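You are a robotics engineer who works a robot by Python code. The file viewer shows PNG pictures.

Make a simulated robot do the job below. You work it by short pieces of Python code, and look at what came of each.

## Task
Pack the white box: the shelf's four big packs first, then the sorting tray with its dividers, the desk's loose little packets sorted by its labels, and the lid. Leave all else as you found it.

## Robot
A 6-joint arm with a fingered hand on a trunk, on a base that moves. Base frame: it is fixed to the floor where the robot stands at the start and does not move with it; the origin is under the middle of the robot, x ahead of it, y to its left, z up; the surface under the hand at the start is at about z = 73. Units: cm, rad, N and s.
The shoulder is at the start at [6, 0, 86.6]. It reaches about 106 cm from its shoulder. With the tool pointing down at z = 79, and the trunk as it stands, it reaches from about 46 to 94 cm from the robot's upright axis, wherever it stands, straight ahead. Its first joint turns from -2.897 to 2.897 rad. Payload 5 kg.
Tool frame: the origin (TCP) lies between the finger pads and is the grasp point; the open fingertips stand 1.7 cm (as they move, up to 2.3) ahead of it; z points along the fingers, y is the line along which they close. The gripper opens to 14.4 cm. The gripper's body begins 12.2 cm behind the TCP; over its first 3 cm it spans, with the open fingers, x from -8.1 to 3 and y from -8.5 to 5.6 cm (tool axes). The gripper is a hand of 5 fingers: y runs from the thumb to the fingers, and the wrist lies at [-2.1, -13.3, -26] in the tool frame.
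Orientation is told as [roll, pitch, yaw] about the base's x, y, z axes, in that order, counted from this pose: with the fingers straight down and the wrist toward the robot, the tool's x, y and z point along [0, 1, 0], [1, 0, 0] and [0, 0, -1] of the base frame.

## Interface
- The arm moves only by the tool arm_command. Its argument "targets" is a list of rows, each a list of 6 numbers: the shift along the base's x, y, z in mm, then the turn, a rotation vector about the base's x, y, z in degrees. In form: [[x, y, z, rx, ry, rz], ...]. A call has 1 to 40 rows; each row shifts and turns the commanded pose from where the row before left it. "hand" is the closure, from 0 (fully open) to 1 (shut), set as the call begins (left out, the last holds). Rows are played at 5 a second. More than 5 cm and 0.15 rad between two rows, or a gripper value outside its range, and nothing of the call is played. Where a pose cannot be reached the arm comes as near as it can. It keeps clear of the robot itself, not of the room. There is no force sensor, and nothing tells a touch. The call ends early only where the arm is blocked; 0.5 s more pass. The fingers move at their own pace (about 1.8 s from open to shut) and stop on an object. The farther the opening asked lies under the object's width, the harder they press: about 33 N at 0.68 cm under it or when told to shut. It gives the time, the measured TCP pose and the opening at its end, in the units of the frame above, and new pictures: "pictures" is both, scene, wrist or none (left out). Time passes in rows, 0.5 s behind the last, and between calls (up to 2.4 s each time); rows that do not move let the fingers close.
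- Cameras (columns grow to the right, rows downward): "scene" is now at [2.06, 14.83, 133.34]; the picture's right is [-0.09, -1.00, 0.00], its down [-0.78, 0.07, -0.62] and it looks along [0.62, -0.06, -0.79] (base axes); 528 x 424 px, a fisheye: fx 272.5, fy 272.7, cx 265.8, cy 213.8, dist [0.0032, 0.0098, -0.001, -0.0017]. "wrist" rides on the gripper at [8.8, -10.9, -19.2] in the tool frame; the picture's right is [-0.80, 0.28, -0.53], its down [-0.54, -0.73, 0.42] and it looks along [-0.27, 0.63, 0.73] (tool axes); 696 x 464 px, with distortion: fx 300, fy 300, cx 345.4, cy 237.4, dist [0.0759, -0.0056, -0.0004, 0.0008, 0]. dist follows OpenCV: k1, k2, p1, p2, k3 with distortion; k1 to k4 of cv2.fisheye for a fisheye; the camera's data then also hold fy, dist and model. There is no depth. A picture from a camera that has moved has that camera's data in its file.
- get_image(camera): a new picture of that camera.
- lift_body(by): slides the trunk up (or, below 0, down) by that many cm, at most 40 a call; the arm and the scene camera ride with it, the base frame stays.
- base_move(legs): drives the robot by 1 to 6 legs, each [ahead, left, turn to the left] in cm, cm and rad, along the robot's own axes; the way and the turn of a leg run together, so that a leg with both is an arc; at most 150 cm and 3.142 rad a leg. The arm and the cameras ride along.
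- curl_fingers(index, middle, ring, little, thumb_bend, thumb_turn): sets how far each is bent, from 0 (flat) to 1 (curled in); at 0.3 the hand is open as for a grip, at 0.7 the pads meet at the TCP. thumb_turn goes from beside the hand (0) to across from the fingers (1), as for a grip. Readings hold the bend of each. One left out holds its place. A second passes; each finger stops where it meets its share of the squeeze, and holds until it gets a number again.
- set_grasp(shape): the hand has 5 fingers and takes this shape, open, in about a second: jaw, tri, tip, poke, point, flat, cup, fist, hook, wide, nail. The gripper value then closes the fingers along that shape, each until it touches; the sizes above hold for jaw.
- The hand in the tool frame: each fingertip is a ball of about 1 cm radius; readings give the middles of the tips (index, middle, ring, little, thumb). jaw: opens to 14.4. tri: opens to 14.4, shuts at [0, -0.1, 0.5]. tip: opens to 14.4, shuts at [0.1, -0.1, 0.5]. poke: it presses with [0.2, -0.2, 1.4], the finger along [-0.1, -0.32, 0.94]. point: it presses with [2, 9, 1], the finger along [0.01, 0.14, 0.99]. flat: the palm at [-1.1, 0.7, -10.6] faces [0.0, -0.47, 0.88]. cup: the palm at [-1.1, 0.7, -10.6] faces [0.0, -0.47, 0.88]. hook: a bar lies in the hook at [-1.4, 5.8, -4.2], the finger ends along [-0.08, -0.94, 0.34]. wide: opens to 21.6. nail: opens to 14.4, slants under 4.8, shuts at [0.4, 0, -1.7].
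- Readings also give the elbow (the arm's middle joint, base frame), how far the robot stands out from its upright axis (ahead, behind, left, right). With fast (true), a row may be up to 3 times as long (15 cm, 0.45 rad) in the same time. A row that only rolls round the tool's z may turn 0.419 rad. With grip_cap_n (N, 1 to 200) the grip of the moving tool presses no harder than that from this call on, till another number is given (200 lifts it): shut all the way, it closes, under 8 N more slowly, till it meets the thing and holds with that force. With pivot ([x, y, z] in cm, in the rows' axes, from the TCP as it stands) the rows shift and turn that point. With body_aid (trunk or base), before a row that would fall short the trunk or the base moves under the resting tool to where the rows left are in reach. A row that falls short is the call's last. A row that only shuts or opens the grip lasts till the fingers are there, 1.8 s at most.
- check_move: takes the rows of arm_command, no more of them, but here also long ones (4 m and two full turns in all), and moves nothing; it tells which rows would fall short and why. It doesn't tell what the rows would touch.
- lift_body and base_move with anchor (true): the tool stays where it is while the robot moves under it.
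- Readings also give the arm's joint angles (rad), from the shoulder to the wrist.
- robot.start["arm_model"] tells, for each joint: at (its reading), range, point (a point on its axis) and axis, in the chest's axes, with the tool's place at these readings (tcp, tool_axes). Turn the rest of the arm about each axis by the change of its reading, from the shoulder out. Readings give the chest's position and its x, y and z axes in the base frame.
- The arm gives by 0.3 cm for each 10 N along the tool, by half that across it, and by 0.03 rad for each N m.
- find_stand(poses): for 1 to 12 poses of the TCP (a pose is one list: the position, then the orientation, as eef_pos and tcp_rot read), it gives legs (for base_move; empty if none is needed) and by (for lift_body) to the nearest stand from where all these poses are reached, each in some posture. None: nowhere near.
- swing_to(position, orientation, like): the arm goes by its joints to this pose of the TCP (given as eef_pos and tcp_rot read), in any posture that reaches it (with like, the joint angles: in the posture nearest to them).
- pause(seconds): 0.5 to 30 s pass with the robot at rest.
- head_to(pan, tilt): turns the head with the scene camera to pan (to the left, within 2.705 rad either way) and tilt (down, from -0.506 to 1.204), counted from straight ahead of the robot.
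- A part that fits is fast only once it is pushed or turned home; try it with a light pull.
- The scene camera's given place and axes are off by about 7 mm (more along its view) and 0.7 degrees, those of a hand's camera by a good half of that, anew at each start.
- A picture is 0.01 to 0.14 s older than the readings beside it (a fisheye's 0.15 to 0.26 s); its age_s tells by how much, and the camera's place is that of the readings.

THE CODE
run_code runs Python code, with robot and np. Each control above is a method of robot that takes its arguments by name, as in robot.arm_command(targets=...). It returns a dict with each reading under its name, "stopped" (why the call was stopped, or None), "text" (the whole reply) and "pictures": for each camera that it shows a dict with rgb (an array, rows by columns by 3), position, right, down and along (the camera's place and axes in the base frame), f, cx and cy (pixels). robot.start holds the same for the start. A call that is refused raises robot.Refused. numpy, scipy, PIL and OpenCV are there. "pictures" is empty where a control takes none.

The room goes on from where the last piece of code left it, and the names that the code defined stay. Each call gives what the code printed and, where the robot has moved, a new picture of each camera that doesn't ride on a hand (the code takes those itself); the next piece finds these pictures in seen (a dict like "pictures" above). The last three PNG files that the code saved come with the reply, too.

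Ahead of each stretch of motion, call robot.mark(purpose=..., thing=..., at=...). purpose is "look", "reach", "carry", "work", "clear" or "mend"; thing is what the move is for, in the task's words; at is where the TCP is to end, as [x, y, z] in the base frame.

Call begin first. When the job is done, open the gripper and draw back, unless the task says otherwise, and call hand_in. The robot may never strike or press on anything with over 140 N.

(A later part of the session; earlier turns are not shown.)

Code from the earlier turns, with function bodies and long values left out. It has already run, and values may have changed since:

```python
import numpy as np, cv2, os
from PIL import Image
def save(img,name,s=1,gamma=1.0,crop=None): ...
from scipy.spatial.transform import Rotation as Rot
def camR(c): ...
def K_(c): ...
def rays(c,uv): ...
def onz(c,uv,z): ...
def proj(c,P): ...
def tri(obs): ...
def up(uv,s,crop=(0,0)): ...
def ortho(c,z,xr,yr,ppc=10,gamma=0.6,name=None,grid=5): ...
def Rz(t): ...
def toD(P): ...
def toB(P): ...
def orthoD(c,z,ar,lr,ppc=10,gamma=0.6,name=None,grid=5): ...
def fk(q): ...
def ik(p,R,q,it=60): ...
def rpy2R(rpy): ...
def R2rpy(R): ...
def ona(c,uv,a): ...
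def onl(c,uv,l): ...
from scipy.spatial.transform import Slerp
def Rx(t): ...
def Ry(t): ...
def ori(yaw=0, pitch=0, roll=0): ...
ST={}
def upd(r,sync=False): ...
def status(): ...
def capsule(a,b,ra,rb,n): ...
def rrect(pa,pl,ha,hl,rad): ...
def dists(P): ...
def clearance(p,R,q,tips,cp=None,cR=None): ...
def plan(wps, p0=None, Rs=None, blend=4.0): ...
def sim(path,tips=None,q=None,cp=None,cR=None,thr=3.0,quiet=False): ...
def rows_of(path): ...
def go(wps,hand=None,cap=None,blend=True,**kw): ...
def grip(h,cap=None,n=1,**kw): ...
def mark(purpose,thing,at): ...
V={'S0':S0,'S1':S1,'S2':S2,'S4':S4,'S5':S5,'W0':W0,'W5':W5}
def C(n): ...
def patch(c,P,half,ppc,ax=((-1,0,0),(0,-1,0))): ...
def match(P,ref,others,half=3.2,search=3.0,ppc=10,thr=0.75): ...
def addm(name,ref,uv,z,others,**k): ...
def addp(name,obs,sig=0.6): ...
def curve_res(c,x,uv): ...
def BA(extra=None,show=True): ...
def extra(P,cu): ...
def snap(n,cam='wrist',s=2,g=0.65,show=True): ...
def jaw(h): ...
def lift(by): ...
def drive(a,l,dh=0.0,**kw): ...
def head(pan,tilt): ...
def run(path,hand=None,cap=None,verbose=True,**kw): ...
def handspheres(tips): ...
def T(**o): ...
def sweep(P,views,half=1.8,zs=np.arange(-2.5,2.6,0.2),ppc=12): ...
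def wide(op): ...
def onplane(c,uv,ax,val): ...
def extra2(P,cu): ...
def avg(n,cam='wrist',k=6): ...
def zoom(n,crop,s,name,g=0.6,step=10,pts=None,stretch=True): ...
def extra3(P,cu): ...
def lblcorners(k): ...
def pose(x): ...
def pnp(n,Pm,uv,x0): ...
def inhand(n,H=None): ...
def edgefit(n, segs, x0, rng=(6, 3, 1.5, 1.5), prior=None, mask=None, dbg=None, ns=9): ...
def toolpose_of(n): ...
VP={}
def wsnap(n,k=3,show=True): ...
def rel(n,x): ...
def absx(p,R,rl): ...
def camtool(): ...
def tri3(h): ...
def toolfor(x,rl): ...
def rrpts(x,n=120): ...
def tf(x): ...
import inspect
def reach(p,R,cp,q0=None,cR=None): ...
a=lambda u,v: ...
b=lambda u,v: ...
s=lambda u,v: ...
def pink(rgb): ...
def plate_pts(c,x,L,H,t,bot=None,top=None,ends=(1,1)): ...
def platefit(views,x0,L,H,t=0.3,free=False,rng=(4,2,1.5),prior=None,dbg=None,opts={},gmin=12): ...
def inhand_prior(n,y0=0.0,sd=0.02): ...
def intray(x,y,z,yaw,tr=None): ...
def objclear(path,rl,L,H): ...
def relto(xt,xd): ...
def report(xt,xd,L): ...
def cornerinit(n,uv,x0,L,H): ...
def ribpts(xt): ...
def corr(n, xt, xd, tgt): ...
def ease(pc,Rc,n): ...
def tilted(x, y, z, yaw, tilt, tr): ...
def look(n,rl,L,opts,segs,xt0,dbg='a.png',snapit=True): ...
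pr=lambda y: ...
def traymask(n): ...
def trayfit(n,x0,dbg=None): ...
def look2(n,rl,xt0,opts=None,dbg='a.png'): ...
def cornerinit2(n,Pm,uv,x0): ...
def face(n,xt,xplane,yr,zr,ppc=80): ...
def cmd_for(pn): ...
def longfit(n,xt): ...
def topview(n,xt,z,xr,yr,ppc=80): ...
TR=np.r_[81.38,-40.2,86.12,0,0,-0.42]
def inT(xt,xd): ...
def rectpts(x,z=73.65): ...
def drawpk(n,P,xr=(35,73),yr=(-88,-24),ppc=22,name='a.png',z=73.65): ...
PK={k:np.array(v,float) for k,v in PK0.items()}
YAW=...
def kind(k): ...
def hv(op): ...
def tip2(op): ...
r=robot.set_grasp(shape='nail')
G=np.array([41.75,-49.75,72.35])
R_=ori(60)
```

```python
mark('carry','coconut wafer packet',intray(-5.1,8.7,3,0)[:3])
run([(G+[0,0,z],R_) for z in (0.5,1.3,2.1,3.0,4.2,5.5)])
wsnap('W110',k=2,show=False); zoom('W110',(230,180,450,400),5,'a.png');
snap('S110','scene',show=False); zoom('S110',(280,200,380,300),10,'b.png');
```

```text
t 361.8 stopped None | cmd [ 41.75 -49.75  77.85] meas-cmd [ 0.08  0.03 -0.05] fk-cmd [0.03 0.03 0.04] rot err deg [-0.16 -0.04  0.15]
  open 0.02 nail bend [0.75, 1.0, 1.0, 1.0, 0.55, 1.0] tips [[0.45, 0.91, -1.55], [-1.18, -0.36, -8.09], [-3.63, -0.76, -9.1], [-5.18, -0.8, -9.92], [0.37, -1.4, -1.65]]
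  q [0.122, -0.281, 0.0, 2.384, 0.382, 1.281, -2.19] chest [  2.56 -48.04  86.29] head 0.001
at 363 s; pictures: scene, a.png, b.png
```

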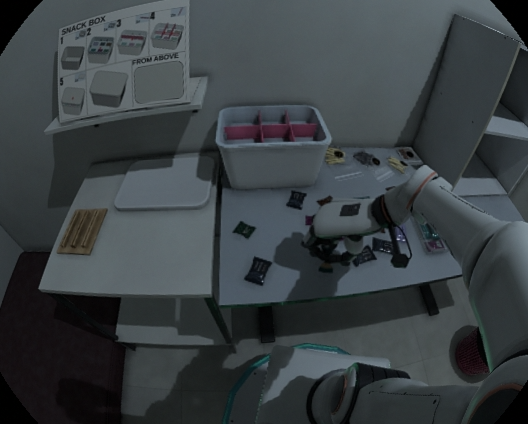

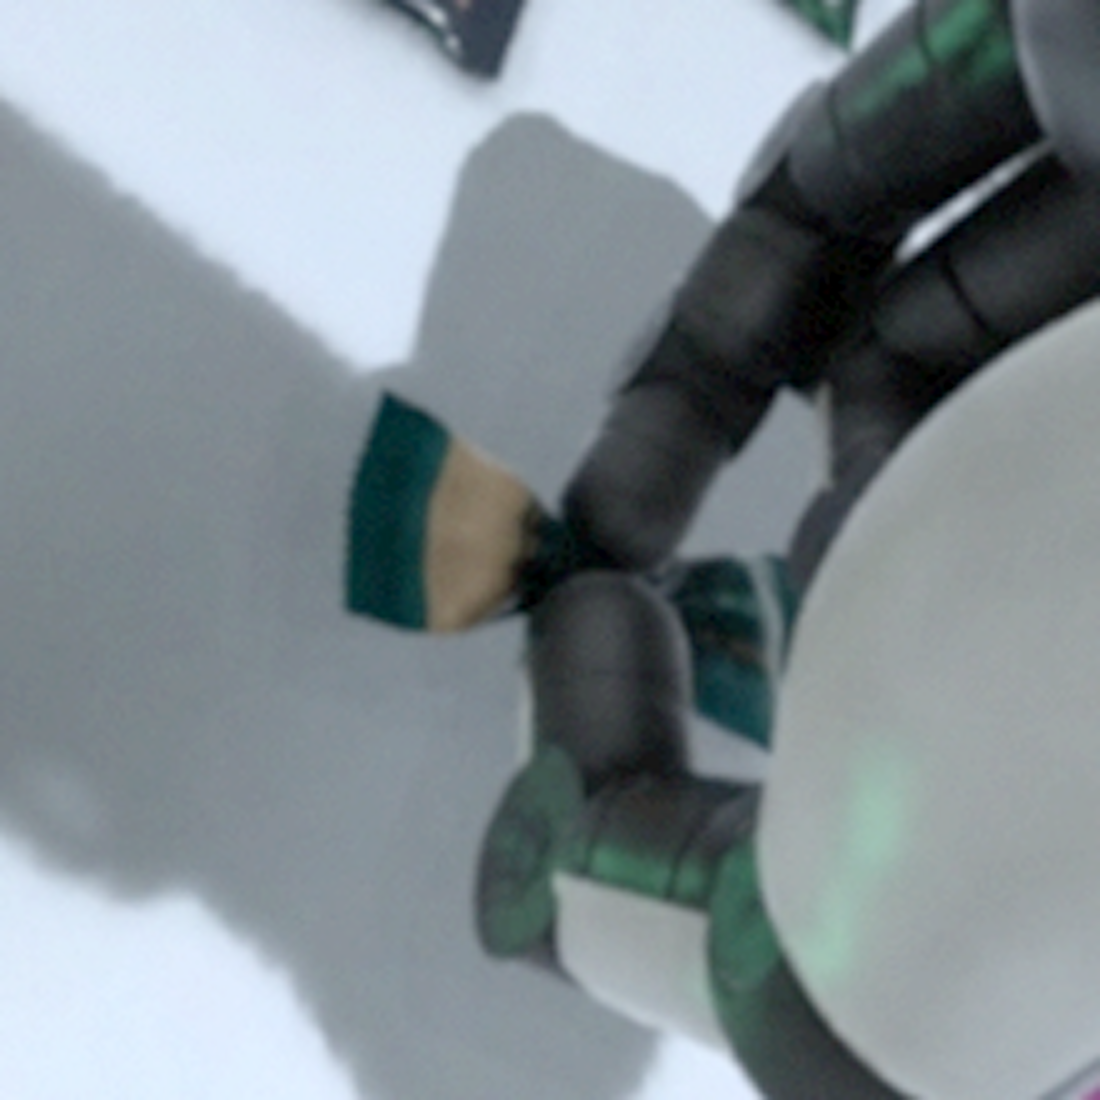

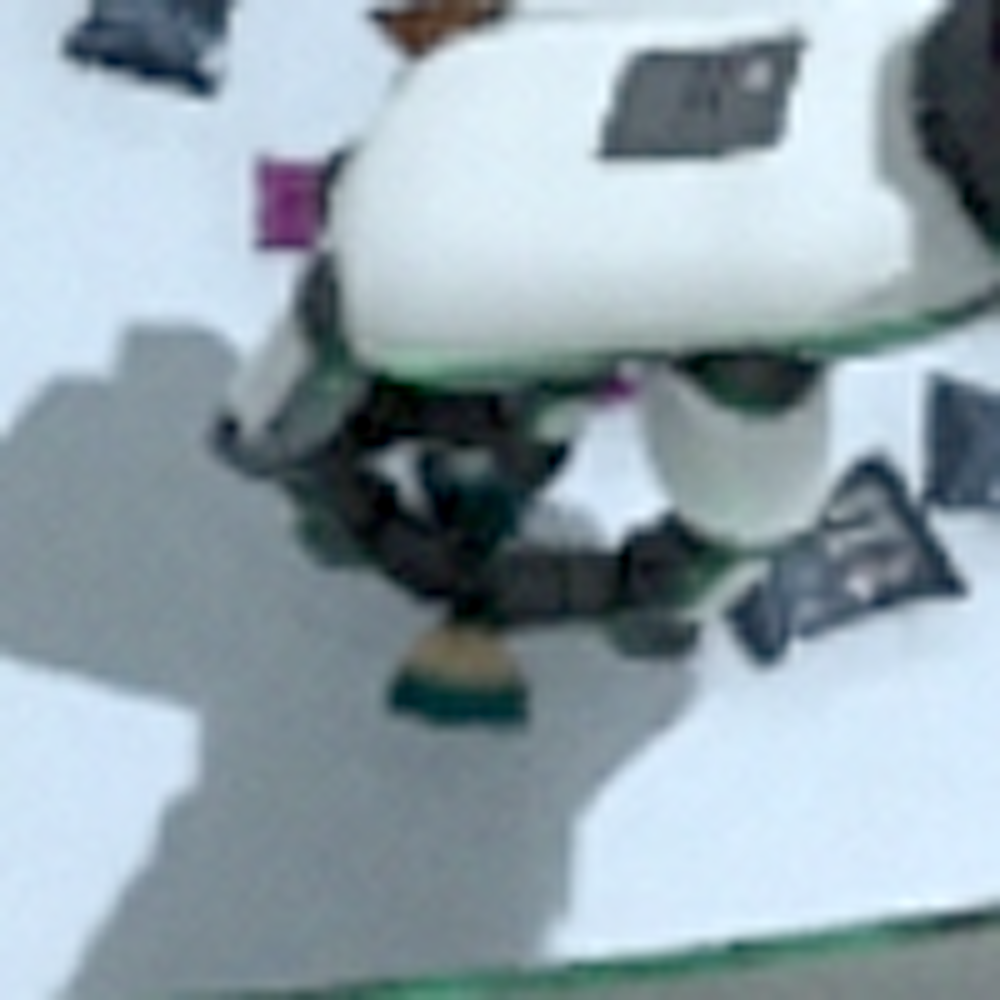

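```python
def nail2(op): return np.array([[0.3,op/2+1.0,-1.6],[-1.2,-0.5,-7.5],[-3.54,-0.9,-8.5],[-5.15,-1.0,-9.4],[0.3,-op/2-1.3,-1.7]])
R1=ori(-14); tipw=intray(-4.9,8.6,4.45,0)[:3]; P1=tipw-R1@np.array([0.4,-0.2,-1.6])
path=plan([((50,-45,90),ori(40),4.5),((64,-36,95),ori(8),4.5),(P1+[-1.5,0,5],R1,4.0),(P1,R1,1.8)])
sim(path,tips=nail2(0))
mark('carry','coconut wafer packet',P1)
run(path)
wsnap('W111')
```

```text
rows 16 ikerr 0.00 qend [-0.62  0.39  1.34 -0.71  1.05  0.48] margin [2.24 1.14 0.18 2.14 1.58 0.81] maxdq 0.31 min|q6| 0.92
   close: []
t 366.9 stopped None | cmd [ 76.64 -32.    88.97] meas-cmd [ 0.1   0.03 -0.08] fk-cmd [-0.03 -0.05 -0.14] rot err deg [-0.18 -0.01  0.06]
  open 0.0 nail bend [0.75, 1.0, 1.0, 1.0, 0.54, 1.0] tips [[0.45, 0.91, -1.55], [-1.18, -0.36, -8.09], [-3.63, -0.76, -9.1], [-5.18, -0.8, -9.92], [0.04, -1.42, -1.64]]
  q [-0.621, 0.384, 0.0, 1.346, -0.716, 1.049, 0.476] chest [  2.63 -48.03  86.23] head 0.001
at 368 s; pictures: scene, W111.png
```

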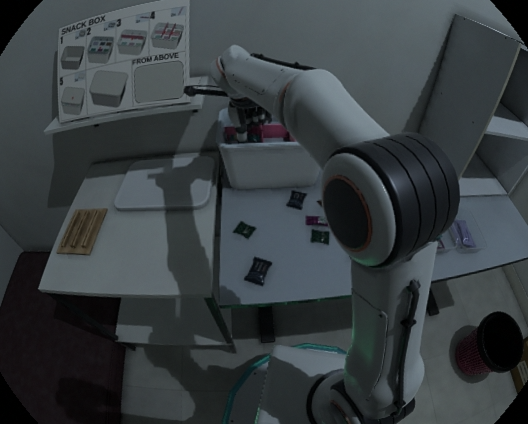

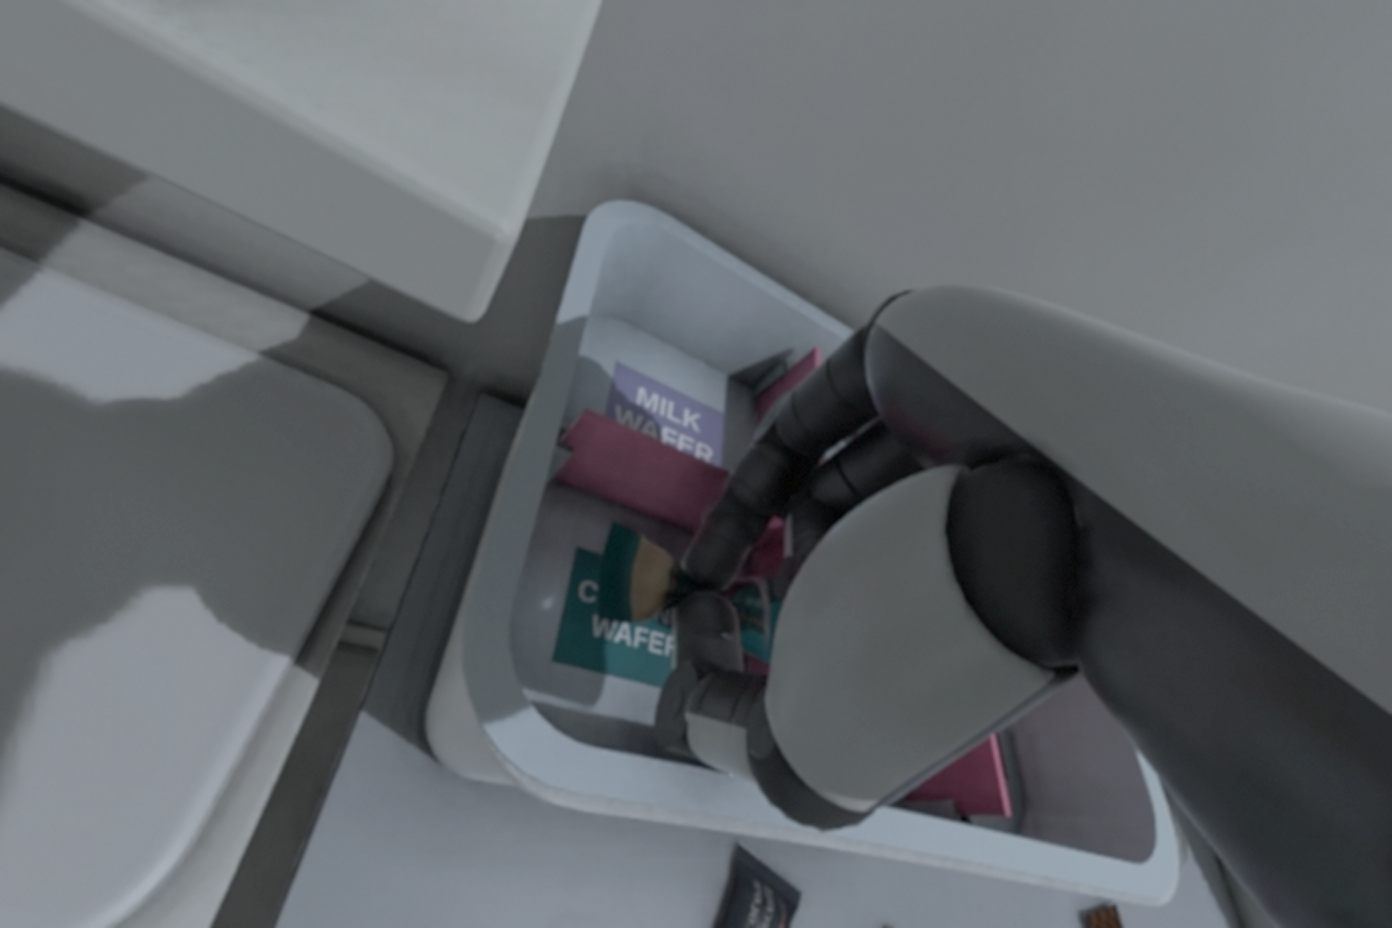

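```python
mark('clear','coconut wafer packet',P1+[-2,0,7])
run([(P1+[0,0,0.1],R1),(P1+[0,0,0.3],R1),(P1+[0,0,0.5],R1)]+plan([(P1+[-1,0,6],R1,2.5)],p0=P1+[0,0,0.5],Rs=R1),hand=hv(2.4),cap=12)
wsnap('W112',k=2)
```

```text
t 369.7 stopped None | cmd [ 75.64 -32.    94.97] meas-cmd [ 0.06  0.04 -0.13] fk-cmd [-0.02  0.01 -0.07] rot err deg [-0.18 -0.01  0.06]
  open 2.58 nail bend [0.72, 0.93, 0.95, 0.96, 0.49, 1.0] tips [[0.24, 2.3, -1.6], [-1.27, -0.57, -6.74], [-3.59, -1.04, -7.8], [-5.09, -1.14, -8.68], [0.32, -2.41, -1.82]]
  q [-0.627, 0.354, 0.0, 1.241, -0.728, 1.199, 0.368] chest [  2.62 -48.02  86.23] head 0.001
at 370 s; pictures: scene, W112.png
```

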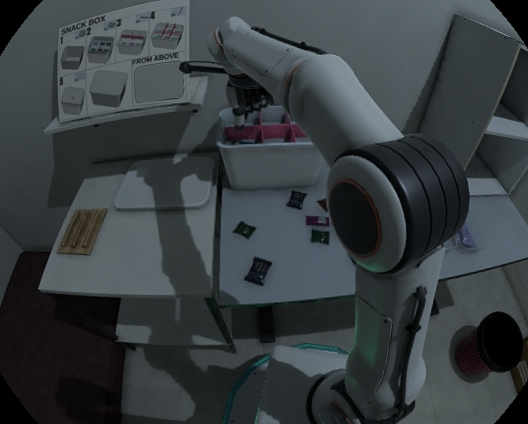

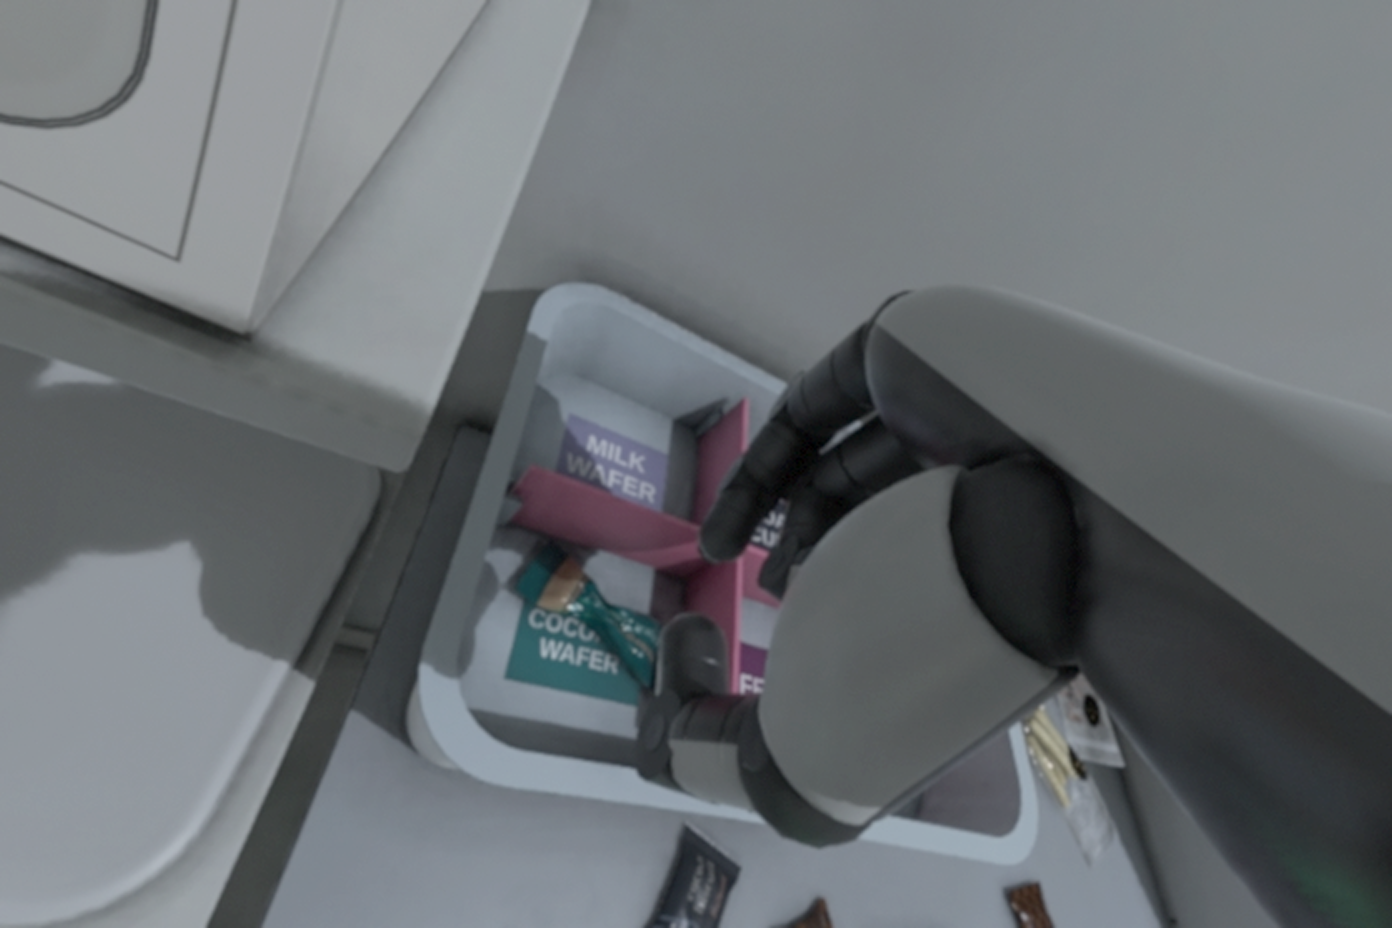

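```python
def nailS(op):
    t=op/2+1.05
    S=capsule((0.9,4.2,-9.6),(0.6,0.55*t+5.9,-5.4),1.5,1.25,4)+capsule((0.6,0.55*t+5.9,-5.4),(0.3,t+2.3,-2.9),1.25,1.1,4)+capsule((0.3,t+2.3,-2.9),(0.25,t,-1.65),1.1,1.0,5)
    N=['f0']*(len(S)-2)+['tip0']*2
    s2=capsule((0.6,-4.5,-13),(0.4,-0.6*t-5.2,-7.5),2.8,1.7,4)+capsule((0.4,-0.6*t-5.2,-7.5),(0.2,-t-3.3,-3.5),1.7,1.35,4)+capsule((0.2,-t-3.3,-3.5),(0.2,-t-0.1,-1.75),1.2,1.0,6)
    S+=s2; N+=['th']*(len(s2)-2)+['tip4']*2
    S0,N0=_hs0(nail2(op))
    for s_,n_ in zip(S0,N0):
        if n_ not in('f0','tip0','th','tip4'): S.append(tuple(s_)); N.append(n_)
    return np.array(S,float),N
_hs0=handspheres
def drawS(n,pR,S,crop,s,name):
    im=zoom(n,crop,s,None); c=C(n); p,R=pR; P=p+S[:,:3]@R.T; u=proj(c,P); d=np.linalg.norm(P-c['position'],axis=1)
    for (x_,y_),r_,dd in zip(u,S[:,3],d):
        if abs(x_)<2000: cv2.circle(im,(int((x_-crop[0]+.5)*s),int((y_-crop[1]+.5)*s)),int(r_/dd*c['f']*s),(255,60,60),1)
    Image.fromarray(im).save(name)
S,N=nailS(4.1); k=[i for i,n_ in enumerate(N) if n_ in('f0','tip0','th','tip4','f1','tip1')]
drawS('S107',VP['W107'],S[k],(280,200,380,300),10,'a.png'); drawS('W107',VP['W107'],S[k],(290,140,520,464),3,'b.png')
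# height of the cocoa biscuit's top, from the place of its print in two views
for z in (73.6,73.9,74.2,74.5,74.8):
    pa=[patch(C(n),[66.9,-46.6,z],1.1,25)[0].mean(2) for n in('W93','W99','W81','W91','W53','W12')]
    pa=[(q-q.mean())/q.std() for q in pa]; print(z,[round(float((pa[i]*pa[j]).mean()),2) for i,j in((0,2),(1,3),(0,3),(0,4),(2,4),(0,5))])
```

```text
73.6 [0.73, 0.58, 0.5, 0.44, 0.17, -0.26]
73.9 [0.64, 0.64, 0.6, 0.34, 0.22, -0.18]
74.2 [0.47, 0.59, 0.6, -0.37, -0.15, -0.12]
74.5 [0.25, 0.44, 0.49, 0.19, -0.01, -0.04]
74.8 [0.04, 0.24, 0.3, 0.02, 0.33, 0.05]
at 370 s; pictures: a.png, b.png
```

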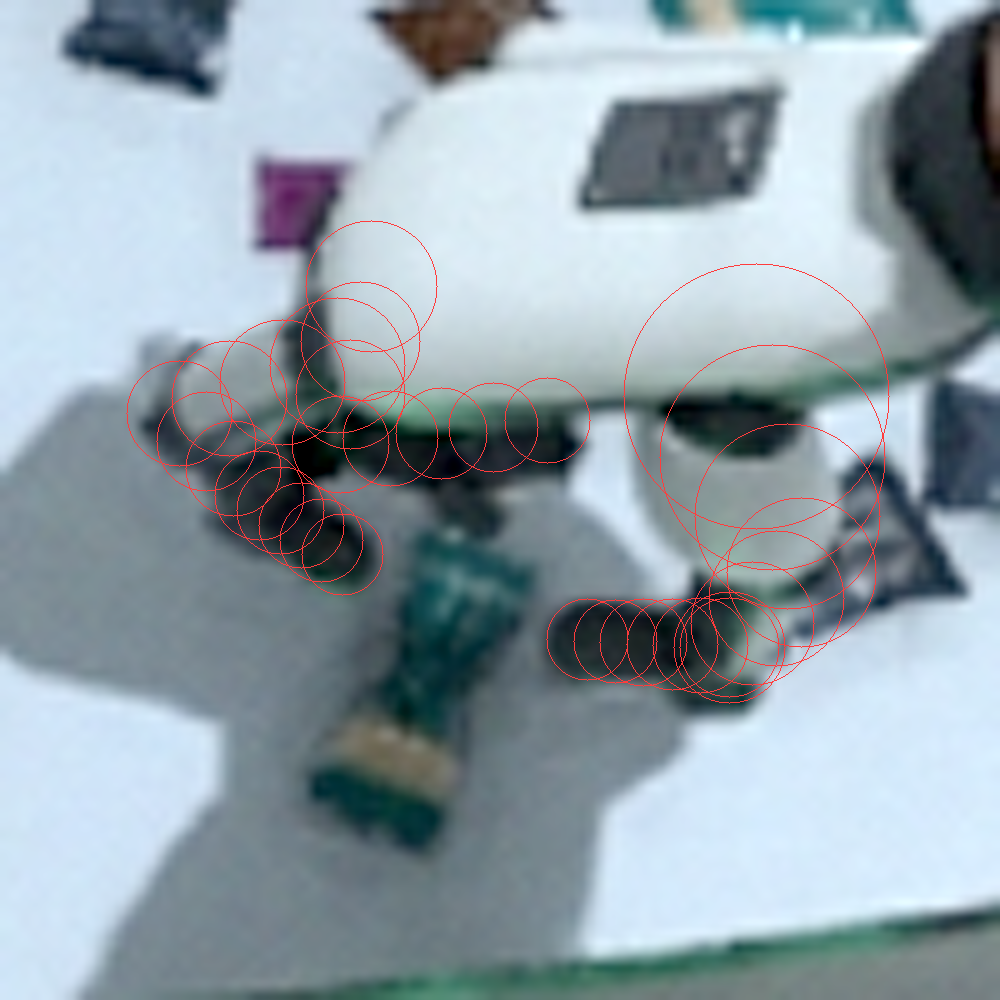

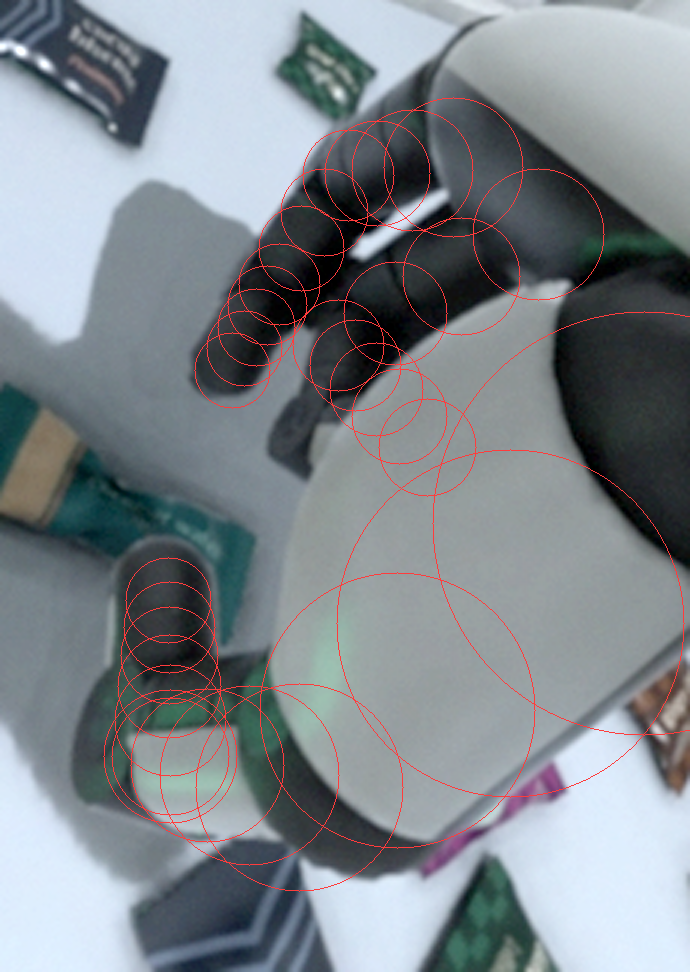

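```python
ims=[];CR={}
for n in ('W81','W93','W53','W12'):
    u=proj(C(n),np.array([[65.9,-46.5,73.9]]))[0]; x0_=int(np.clip(u[0]-50,0,596)); y0_=int(np.clip(u[1]-50,0,364)); CR[n]=(x0_,y0_)
    ims.append(zoom(n,(x0_,y0_,x0_+100,y0_+100),7,None,g=0.5))
Image.fromarray(np.vstack([np.hstack(ims[:2]),np.hstack(ims[2:])])).save('a.png'); print(CR)
```

```text
{'W81': (26, 364), 'W93': (87, 275), 'W53': (306, 0), 'W12': (80, 355)}
at 370 s; pictures: a.png
```

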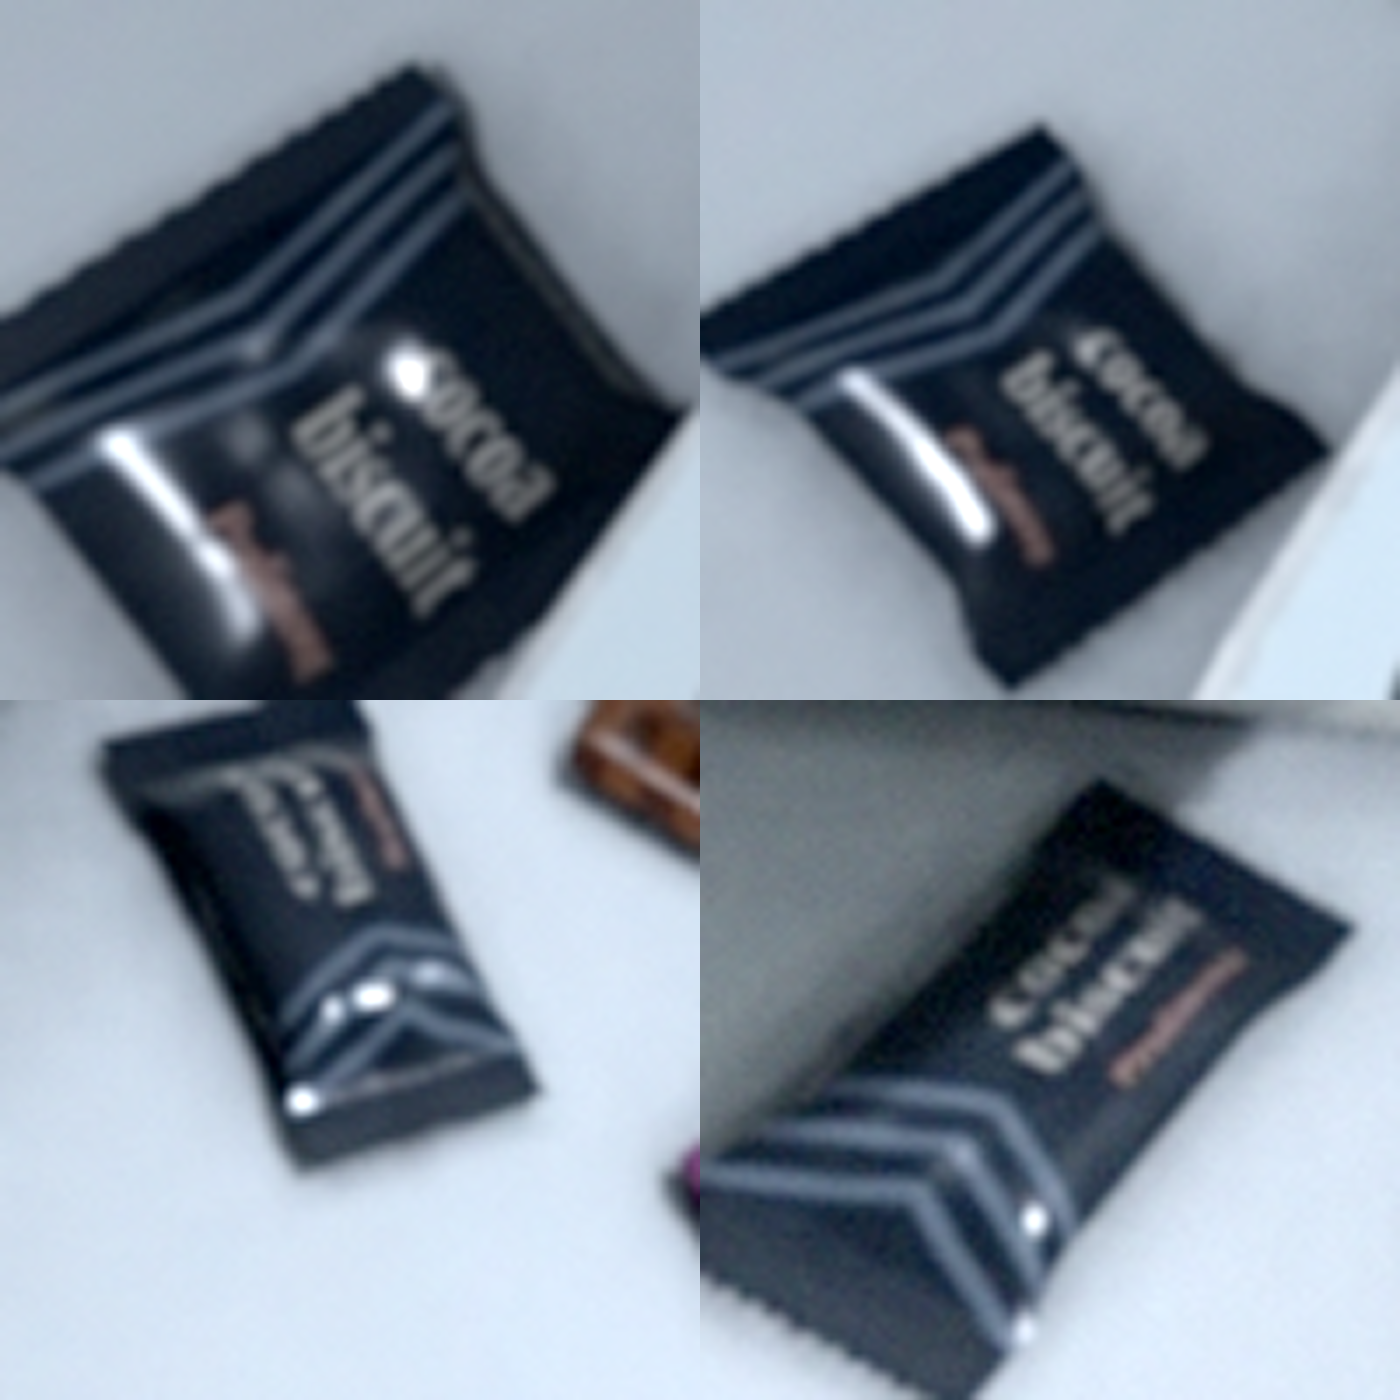

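```python
def U(n,u,v):
    o={'W81':(0,0),'W93':(700,0),'W53':(0,700),'W12':(700,700)}[n]; return up((u-o[0],v-o[1]),7,CR[n])
print('apex',T(W81=U('W81',288,378),W93=U('W93',992,342),W53=U('W53',386,930),W12=U('W12',1002,1104)))
print('corner',T(W81=U('W81',418,60),W93=U('W93',1042,122),W53=U('W53',303,1165)))
print('corner',T(W93=U('W93',1332,455),W53=U('W53',102,745),W12=U('W12',1102,776)))
```

```text
apex (array([ 65.18, -46.42,  74.13]), np.float64(4.4))
corner (array([ 63.76, -43.06,  73.17]), np.float64(2.9))
corner (array([ 70.28, -45.82,  73.19]), np.float64(3.5))
at 370 s; pictures: none, as the robot has not moved
```

```python
from functools import lru_cache
@lru_cache(None)
def _nail(op):
    S,N=nailS(op); S=S.copy()
    for i,n_ in enumerate(N):
        if n_=='th' and -4.6<S[i,2]<-3.3: S[i,3]=max(S[i,3],1.55)
    return S,N
def handspheres(tips): return _nail(round(float(tips),2)) if np.isscalar(tips) else _hs0(tips)
if '_d0' not in globals(): _d0=dists
def traydist(P):
    p,R=pose(TR); Q=(P-p)@R; t=np.clip(Q[:,2]/5.35,0,1)
    din=-rrect(Q[:,0],Q[:,1],10.1+0.55*t,14.28+1.02*t,2.8); up_=Q[:,2]-5.35; out=rrect(Q[:,0],Q[:,1],12.0,16.3,3.6)
    d=np.where(din>0,np.hypot(din,np.maximum(up_,0)),np.where(out>0,np.hypot(out,np.maximum(up_,0)),up_))
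    d=np.where(Q[:,2]<-1,9,d); d=np.minimum(d,np.where(din>0,np.maximum(Q[:,2],-1)+(Q[:,2]<-1)*9,9))
    dv=np.full(len(P),9.)
    for c,h in(((0,0,2.37),(0.17,14.05,2.38)),((0,3.05,2.37),(9.95,0.17,2.38)),((0,-5.9,2.37),(9.95,0.17,2.38))):
        q=np.abs(Q-c)-h; dv=np.minimum(dv,np.linalg.norm(np.maximum(q,0),axis=1)+np.minimum(q.max(1),0))
    return d,dv
def dists(P):
    o=_d0(P); o['tray'],o['div']=traydist(P); return o
PINCH=np.array([0.35,-0.15,-1.65])
def hclear(p,R,op,keys=None):
    S,N=handspheres(op); o=dists(p+S[:,:3]@R.T); return {k:float((d-S[:,3]).min()) for k,d in o.items() if keys is None or k in keys}
def placepose(xy,yaw,pits=(0,5,10,15,20,25,30),rolls=(0,-8,-16),zmin=2.0,q0=None,show=3):
    res=[]
    for pit in pits:
        for rol in rolls:
            R=ori(yaw,pit,rol)
            for z in np.arange(zmin,8,0.1):
                p=intray(xy[0],xy[1],z,0)[:3]-R@PINCH
                if min(hclear(p,R,0,('tray','div')).values())>0.3 and min(hclear(p+[0,0,0.3],R,2.2,('tray','div')).values())>0.15: break
            o=hclear(p,R,2.2,('wall','ledge','sheet1','sheet2')); o2=hclear(p+[-1,0,5],R,2.2,('wall','ledge','sheet1','sheet2'))
            w=min(o['wall'],o2['wall']); le=min(v for d in(o,o2) for k,v in d.items() if k!='wall')
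            q,e=reach(p,R,ST['cp'],QREF); q2,e2=reach(p+[-1,0,5],R,ST['cp'],q)
            cost=z+0.012*pit+0.015*abs(rol)+5*max(0,0.7-w)+3*max(0,2-le)+12*max(0,0.42-min(abs(q[5]),abs(q2[5])))+10*(e+e2)+(5 if q[5]<0 else 0)
            res.append((cost,z,pit,rol,w,le,q[5],p,R))
    res.sort(key=lambda r:r[0])
    for r in res[:show]: print('   place z %.1f pitch %d roll %d wall %.1f ledge %.1f q6 %.2f'%r[1:7])
    return res[0][7],res[0][8]
QREF=ST['q'].copy()
for nm,xy,yw in(('lime',(-5.1,-10.1),0),('lime front',(-7,-8.8),0),('lime back',(-3,-11),0),('cocoa near',(2.8,-1.4),0),('cocoa far',(7.2,-1.4),0),('ginger',(5.1,-10.1),0),('milk',(5.1,8.7),0),('toffee',(-3,-1.4),0),('toffee',(-7,-1.4),0)):
    print(nm); placepose(xy,yw,show=2)
```

```text
lime
   place z 4.9 pitch 0 roll 0 wall 9.5 ledge 20.3 q6 0.86
   place z 4.9 pitch 0 roll -8 wall 9.5 ledge 17.9 q6 0.87
lime front
   place z 5.5 pitch 0 roll 0 wall 11.4 ledge 20.1 q6 0.86
   place z 5.5 pitch 0 roll -8 wall 11.4 ledge 17.8 q6 0.87
lime back
   place z 4.9 pitch 15 roll 0 wall 8.6 ledge 21.4 q6 0.41
   place z 5.1 pitch 10 roll 0 wall 8.2 ledge 21.1 q6 0.57
cocoa near
   place z 5.4 pitch 0 roll 0 wall 1.5 ledge 10.8 q6 1.01
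   place z 5.4 pitch 0 roll -8 wall 1.5 ledge 8.1 q6 1.06
cocoa far
   place z 6.2 pitch 30 roll -16 wall -0.0 ledge 7.6 q6 0.31
   place z 6.3 pitch 30 roll -8 wall -0.0 ledge 8.6 q6 0.22
ginger
   place z 5.9 pitch 15 roll 0 wall 0.5 ledge 18.4 q6 0.53
   place z 6.3 pitch 20 roll -16 wall 1.0 ledge 15.2 q6 0.40
milk
   place z 6.3 pitch 20 roll 0 wall 0.9 ledge 2.1 q6 0.49
   place z 6.7 pitch 25 roll -8 wall 1.4 ledge 2.2 q6 0.48
toffee
   place z 4.9 pitch 15 roll 0 wall 8.6 ledge 13.5 q6 0.42
   place z 4.9 pitch 15 roll -8 wall 8.6 ledge 12.0 q6 0.49
toffee
   place z 5.5 pitch 0 roll 0 wall 11.3 ledge 14.3 q6 0.87
   place z 5.5 pitch 0 roll -8 wall 11.3 ledge 12.3 q6 0.92
at 370 s; pictures: none, as the robot has not moved
```

```python
ZP=72.33   # TCP height with the nails on the desk
NAME={'milk':'milk wafer packet','cocoa':'cocoa biscuit packet','ginger':'ginger chew packet','coconut':'coconut wafer packet','toffee':'toffee packet','lime':'lime chew packet'}
CNT=[113]
def nn():
    CNT[0]+=1; return 'W%d'%CNT[0]
def pickpose(k,yaw=None,R=None,off=(0,0),dz=0):
    x=PK[k]; R=ori(YAW[k] if yaw is None else yaw) if R is None else R
    return np.array([x[0]+off[0],x[1]+off[1],ZP+1.65+dz])-R@np.array([0.2,-0.05,-1.65]),R
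def midR(Ra,Rb,t): return Slerp([0,1],Rot.from_matrix([Ra,Rb]))(t).as_matrix()
def pickpath(G,R,via=None,app=None):
    p0,R0_=ST['pc'],ST['Rc']; app=np.array([0,0,1.0]) if app is None else np.array(app,float)
    if via is None: via=[(min(63,G[0]+6),0.55*p0[1]+0.45*G[1],92.5)]
    w=[(v,midR(R0_,R,0.55+0.3*i/max(1,len(via)-1)*(len(via)>1)),4.5) for i,v in enumerate(via)]
    return plan(w+[(G+app*5.5,R,4.2),(G+app*1.3,R,2.0),(G,R,0.65)])
def dopick(k,path,op,show=True,cap=5):
    G,R=path[-1]; mark('reach',NAME[kind(k)],G)
    run(path,hand=hv(op),cap=12,verbose=False); n1=nn(); wsnap(n1,k=1,show=False); print('down',n1,ST['p']-G,ST['pf']-G,ST['tips'][[0,4]].tolist())
    run([(G,R)]*3,hand=1.0,cap=cap,verbose=False); n2=nn(); wsnap(n2,k=1,show=False); print('shut',n2,ST['r']['clock'],ST['r']['opening'],ST['p']-G,ST['tips'][[0,4]].tolist())
    if show: Image.fromarray(np.hstack([zoom(n,(250,200,430,380),4,None) for n in(n1,n2)])).save('pick.png')
    return n1,n2
G,R=pickpose('lime1'); path=pickpath(G,R); sim(path,tips=4.6)
dopick('lime1',path,4.6)
```

```text
rows 13 ikerr 0.00 qend [-0.91  0.13  2.12 -1.11  0.99  1.52] margin [1.96 1.48 0.45 1.75 1.64 1.49] maxdq 0.15 min|q6| 0.99
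   close: [((-0.1, 12), ('desk', 'tip0')), ((-0.0, 12), ('desk', 'tip4')), ((0.5, 12), ('desk', 'f0')), ((0.6, 12), ('desk', 'th')), ((1.0, 0), ('div', 'upper')), ((1.0, 0), ('tray', 'upper')), ((1.5, 0), ('div', 'fore')), ((1.5, 0), ('tray', 'fore')), ((1.7, 12), ('desk', 'f1')), ((2.0, 2), ('box', 'tip0'))]
down W114 [-0.02 -0.04  0.11] [-0.07  0.1   0.14] [[0.23, 3.35, -1.54], [0.21, -3.43, -1.79]]
shut W115 374.5 1.8 [0.11 0.13 0.15] [[0.37, 1.71, -1.55], [0.31, -2.11, -1.67]]
at 375 s; pictures: scene, pick.png
```

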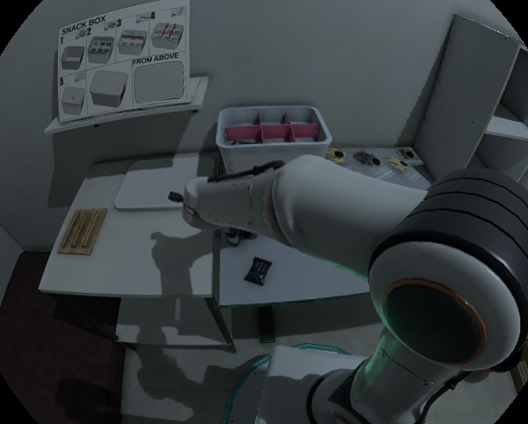

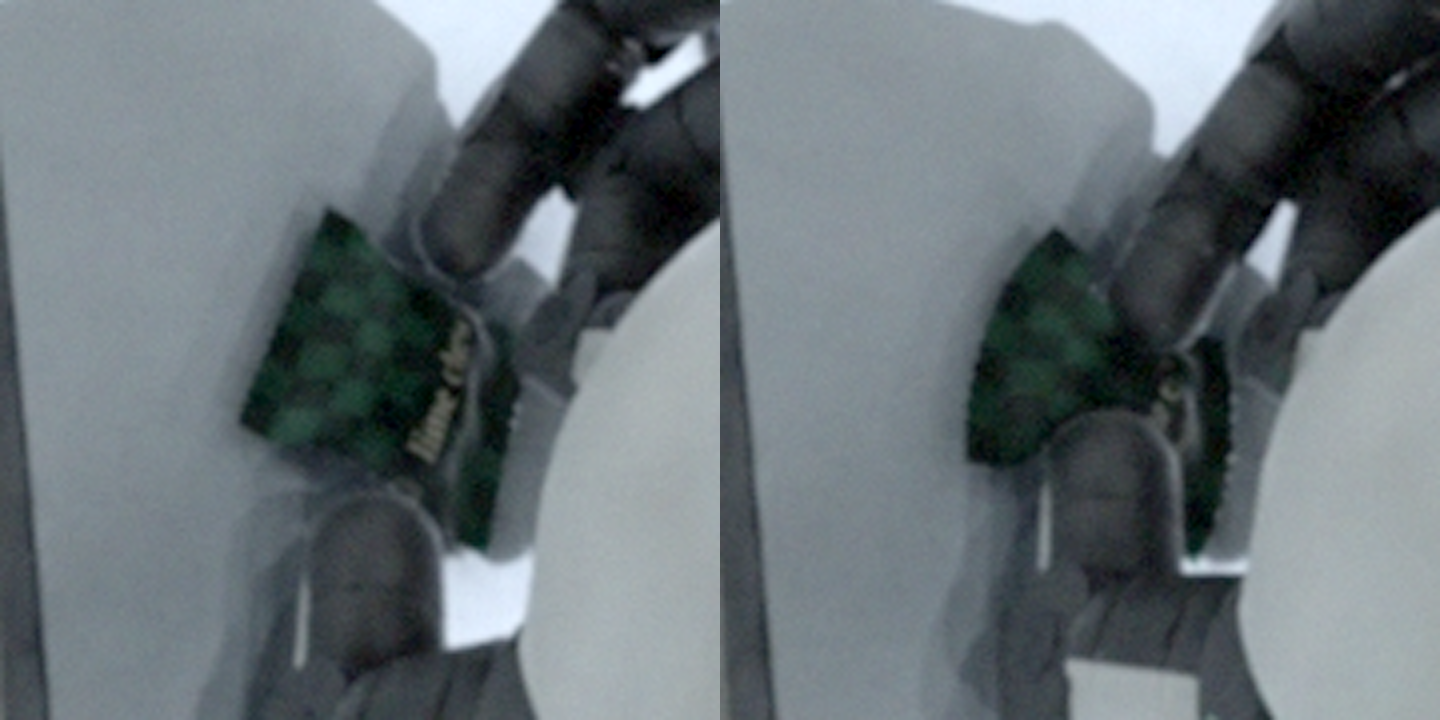

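```python
exec(inspect.getsource(traydist).replace('np.full(len(P),9.)','np.full(len(P),40.)').replace('-1,9,d','-1,40,d').replace('*9,9))','*40,40))'))
def held(n_before,n_after):
    a_=V[n_before]['rgb'][250:330,300:390].astype(np.float32); b_=V[n_after]['rgb'][250:330,300:390].astype(np.float32)
    f=lambda im:(im.mean(2)<0.55*np.percentile(im.mean(2),90))|(im.max(2)-im.min(2)>22)
    A,B=f(a_),f(b_); return (A&B).sum()/max(1,A.sum()),int(A.sum()),int(B.sum())
def dolift(k,tgt,nb,h=(0.4,1.2,2.0,3.2,4.8),d=(0,0,1)):
    G,R=ST['pc'].copy(),ST['Rc']; mark('carry',NAME[kind(k)],tgt)
    run([(G+np.array(d)*z,R) for z in h],verbose=False); n=nn(); wsnap(n,k=1,show=False)
    print('lifted',n,ST['r']['opening'],held(nb,n)); zoom(n,(250,200,430,380),4,'lift.png'); return n
print(ST['r']['clock'])
P1,R1=placepose((-3.7,-9.3),0)
n=dolift('lime1',P1,'W115')
```

```text
374.5
   place z 4.9 pitch 5 roll 0 wall 8.5 ledge 19.4 q6 0.72
   place z 4.9 pitch 5 roll -8 wall 8.5 ledge 17.2 q6 0.73
   place z 4.9 pitch 5 roll -16 wall 8.5 ledge 15.2 q6 0.76
lifted W116 0.0 (np.float64(0.7990059642147117), 5030, 5321)
at 377 s; pictures: scene, lift.png
```

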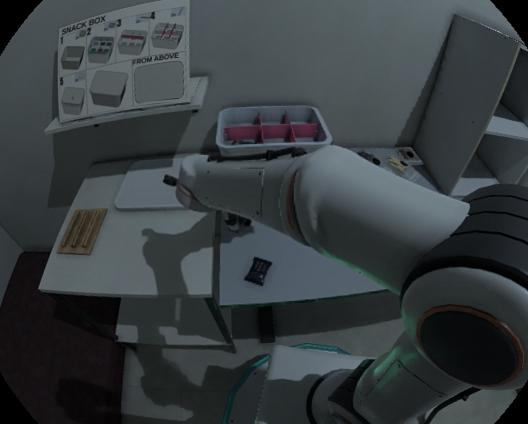

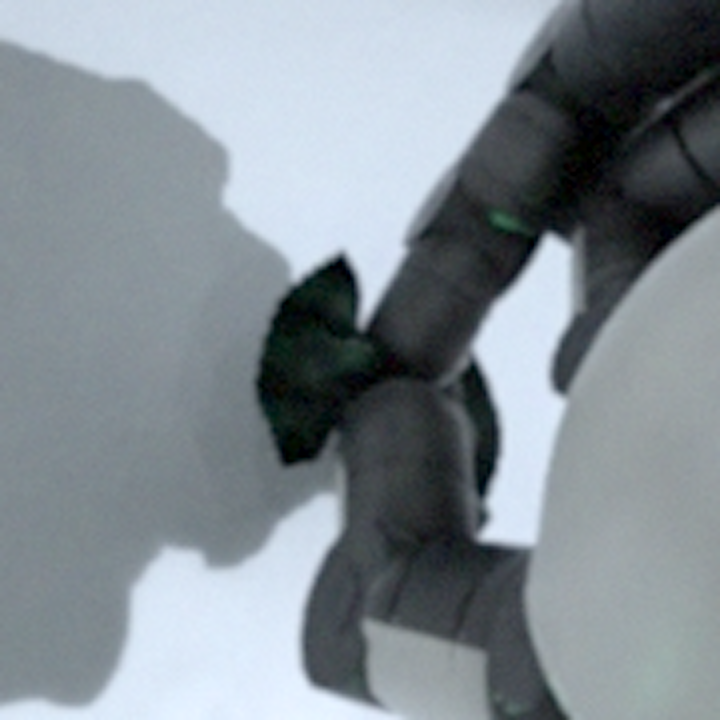

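```python
def carrypath(P1,R1,via=None):
    p0,R0_=ST['pc'],ST['Rc']
    if via is None: via=[(min(62,p0[0]+8),0.55*p0[1]+0.45*P1[1],90.5)]
    w=[(v,midR(R0_,R1,0.55),4.5) for v in via]
    zc=max(P1[2]+3.5,93.6)
    return plan(w+[((66.5,0.15*p0[1]+0.85*P1[1],zc),midR(R0_,R1,0.85),4.5),((P1[0]-1,P1[1],zc),R1,4.2),(P1,R1,1.7)])
def doplace(k,path,op=2.1,show=True):
    P1,R1=path[-1]; mark('carry',NAME[kind(k)],P1); run(path,verbose=False); n1=nn(); wsnap(n1,k=1,show=False); print('over',n1,ST['p']-P1)
    top=np.array([P1[0]-1.5,P1[1],max(P1[2]+4.5,94)]); mark('clear',NAME[kind(k)],top)
    run([(P1+[0,0,0.1],R1),(P1+[0,0,0.3],R1),(P1+[0,0,0.5],R1)]+plan([(top,R1,2.5)],p0=P1+[0,0,0.5],Rs=R1),hand=hv(op),cap=12,verbose=False)
    n2=nn(); wsnap(n2,k=2,show=False); print('released',n2)
    if show: Image.fromarray(np.hstack([zoom(n,(190,170,490,464),3,None) for n in(n1,n2)])).save('place.png')
    return n1,n2
P1=P1-[0,0,0.3]
path=carrypath(P1,R1); sim(path,tips=0.0,thr=1.5)
doplace('lime1',path)
```

```text
rows 14 ikerr 0.00 qend [-0.25  0.27  1.53 -0.13  0.71 -0.26] margin [1.96 1.36 0.5  1.79 1.78 1.63] maxdq 0.25 min|q6| 0.71
   close: [((0.2, 13), ('div', 'f0')), ((0.8, 13), ('div', 'tip0')), ((1.1, 13), ('div', 'f1')), ((1.2, 13), ('tray', 'th'))]
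over W117 [ 0.27 -0.05  0.02]
released W118
at 383 s; pictures: scene, place.png
```

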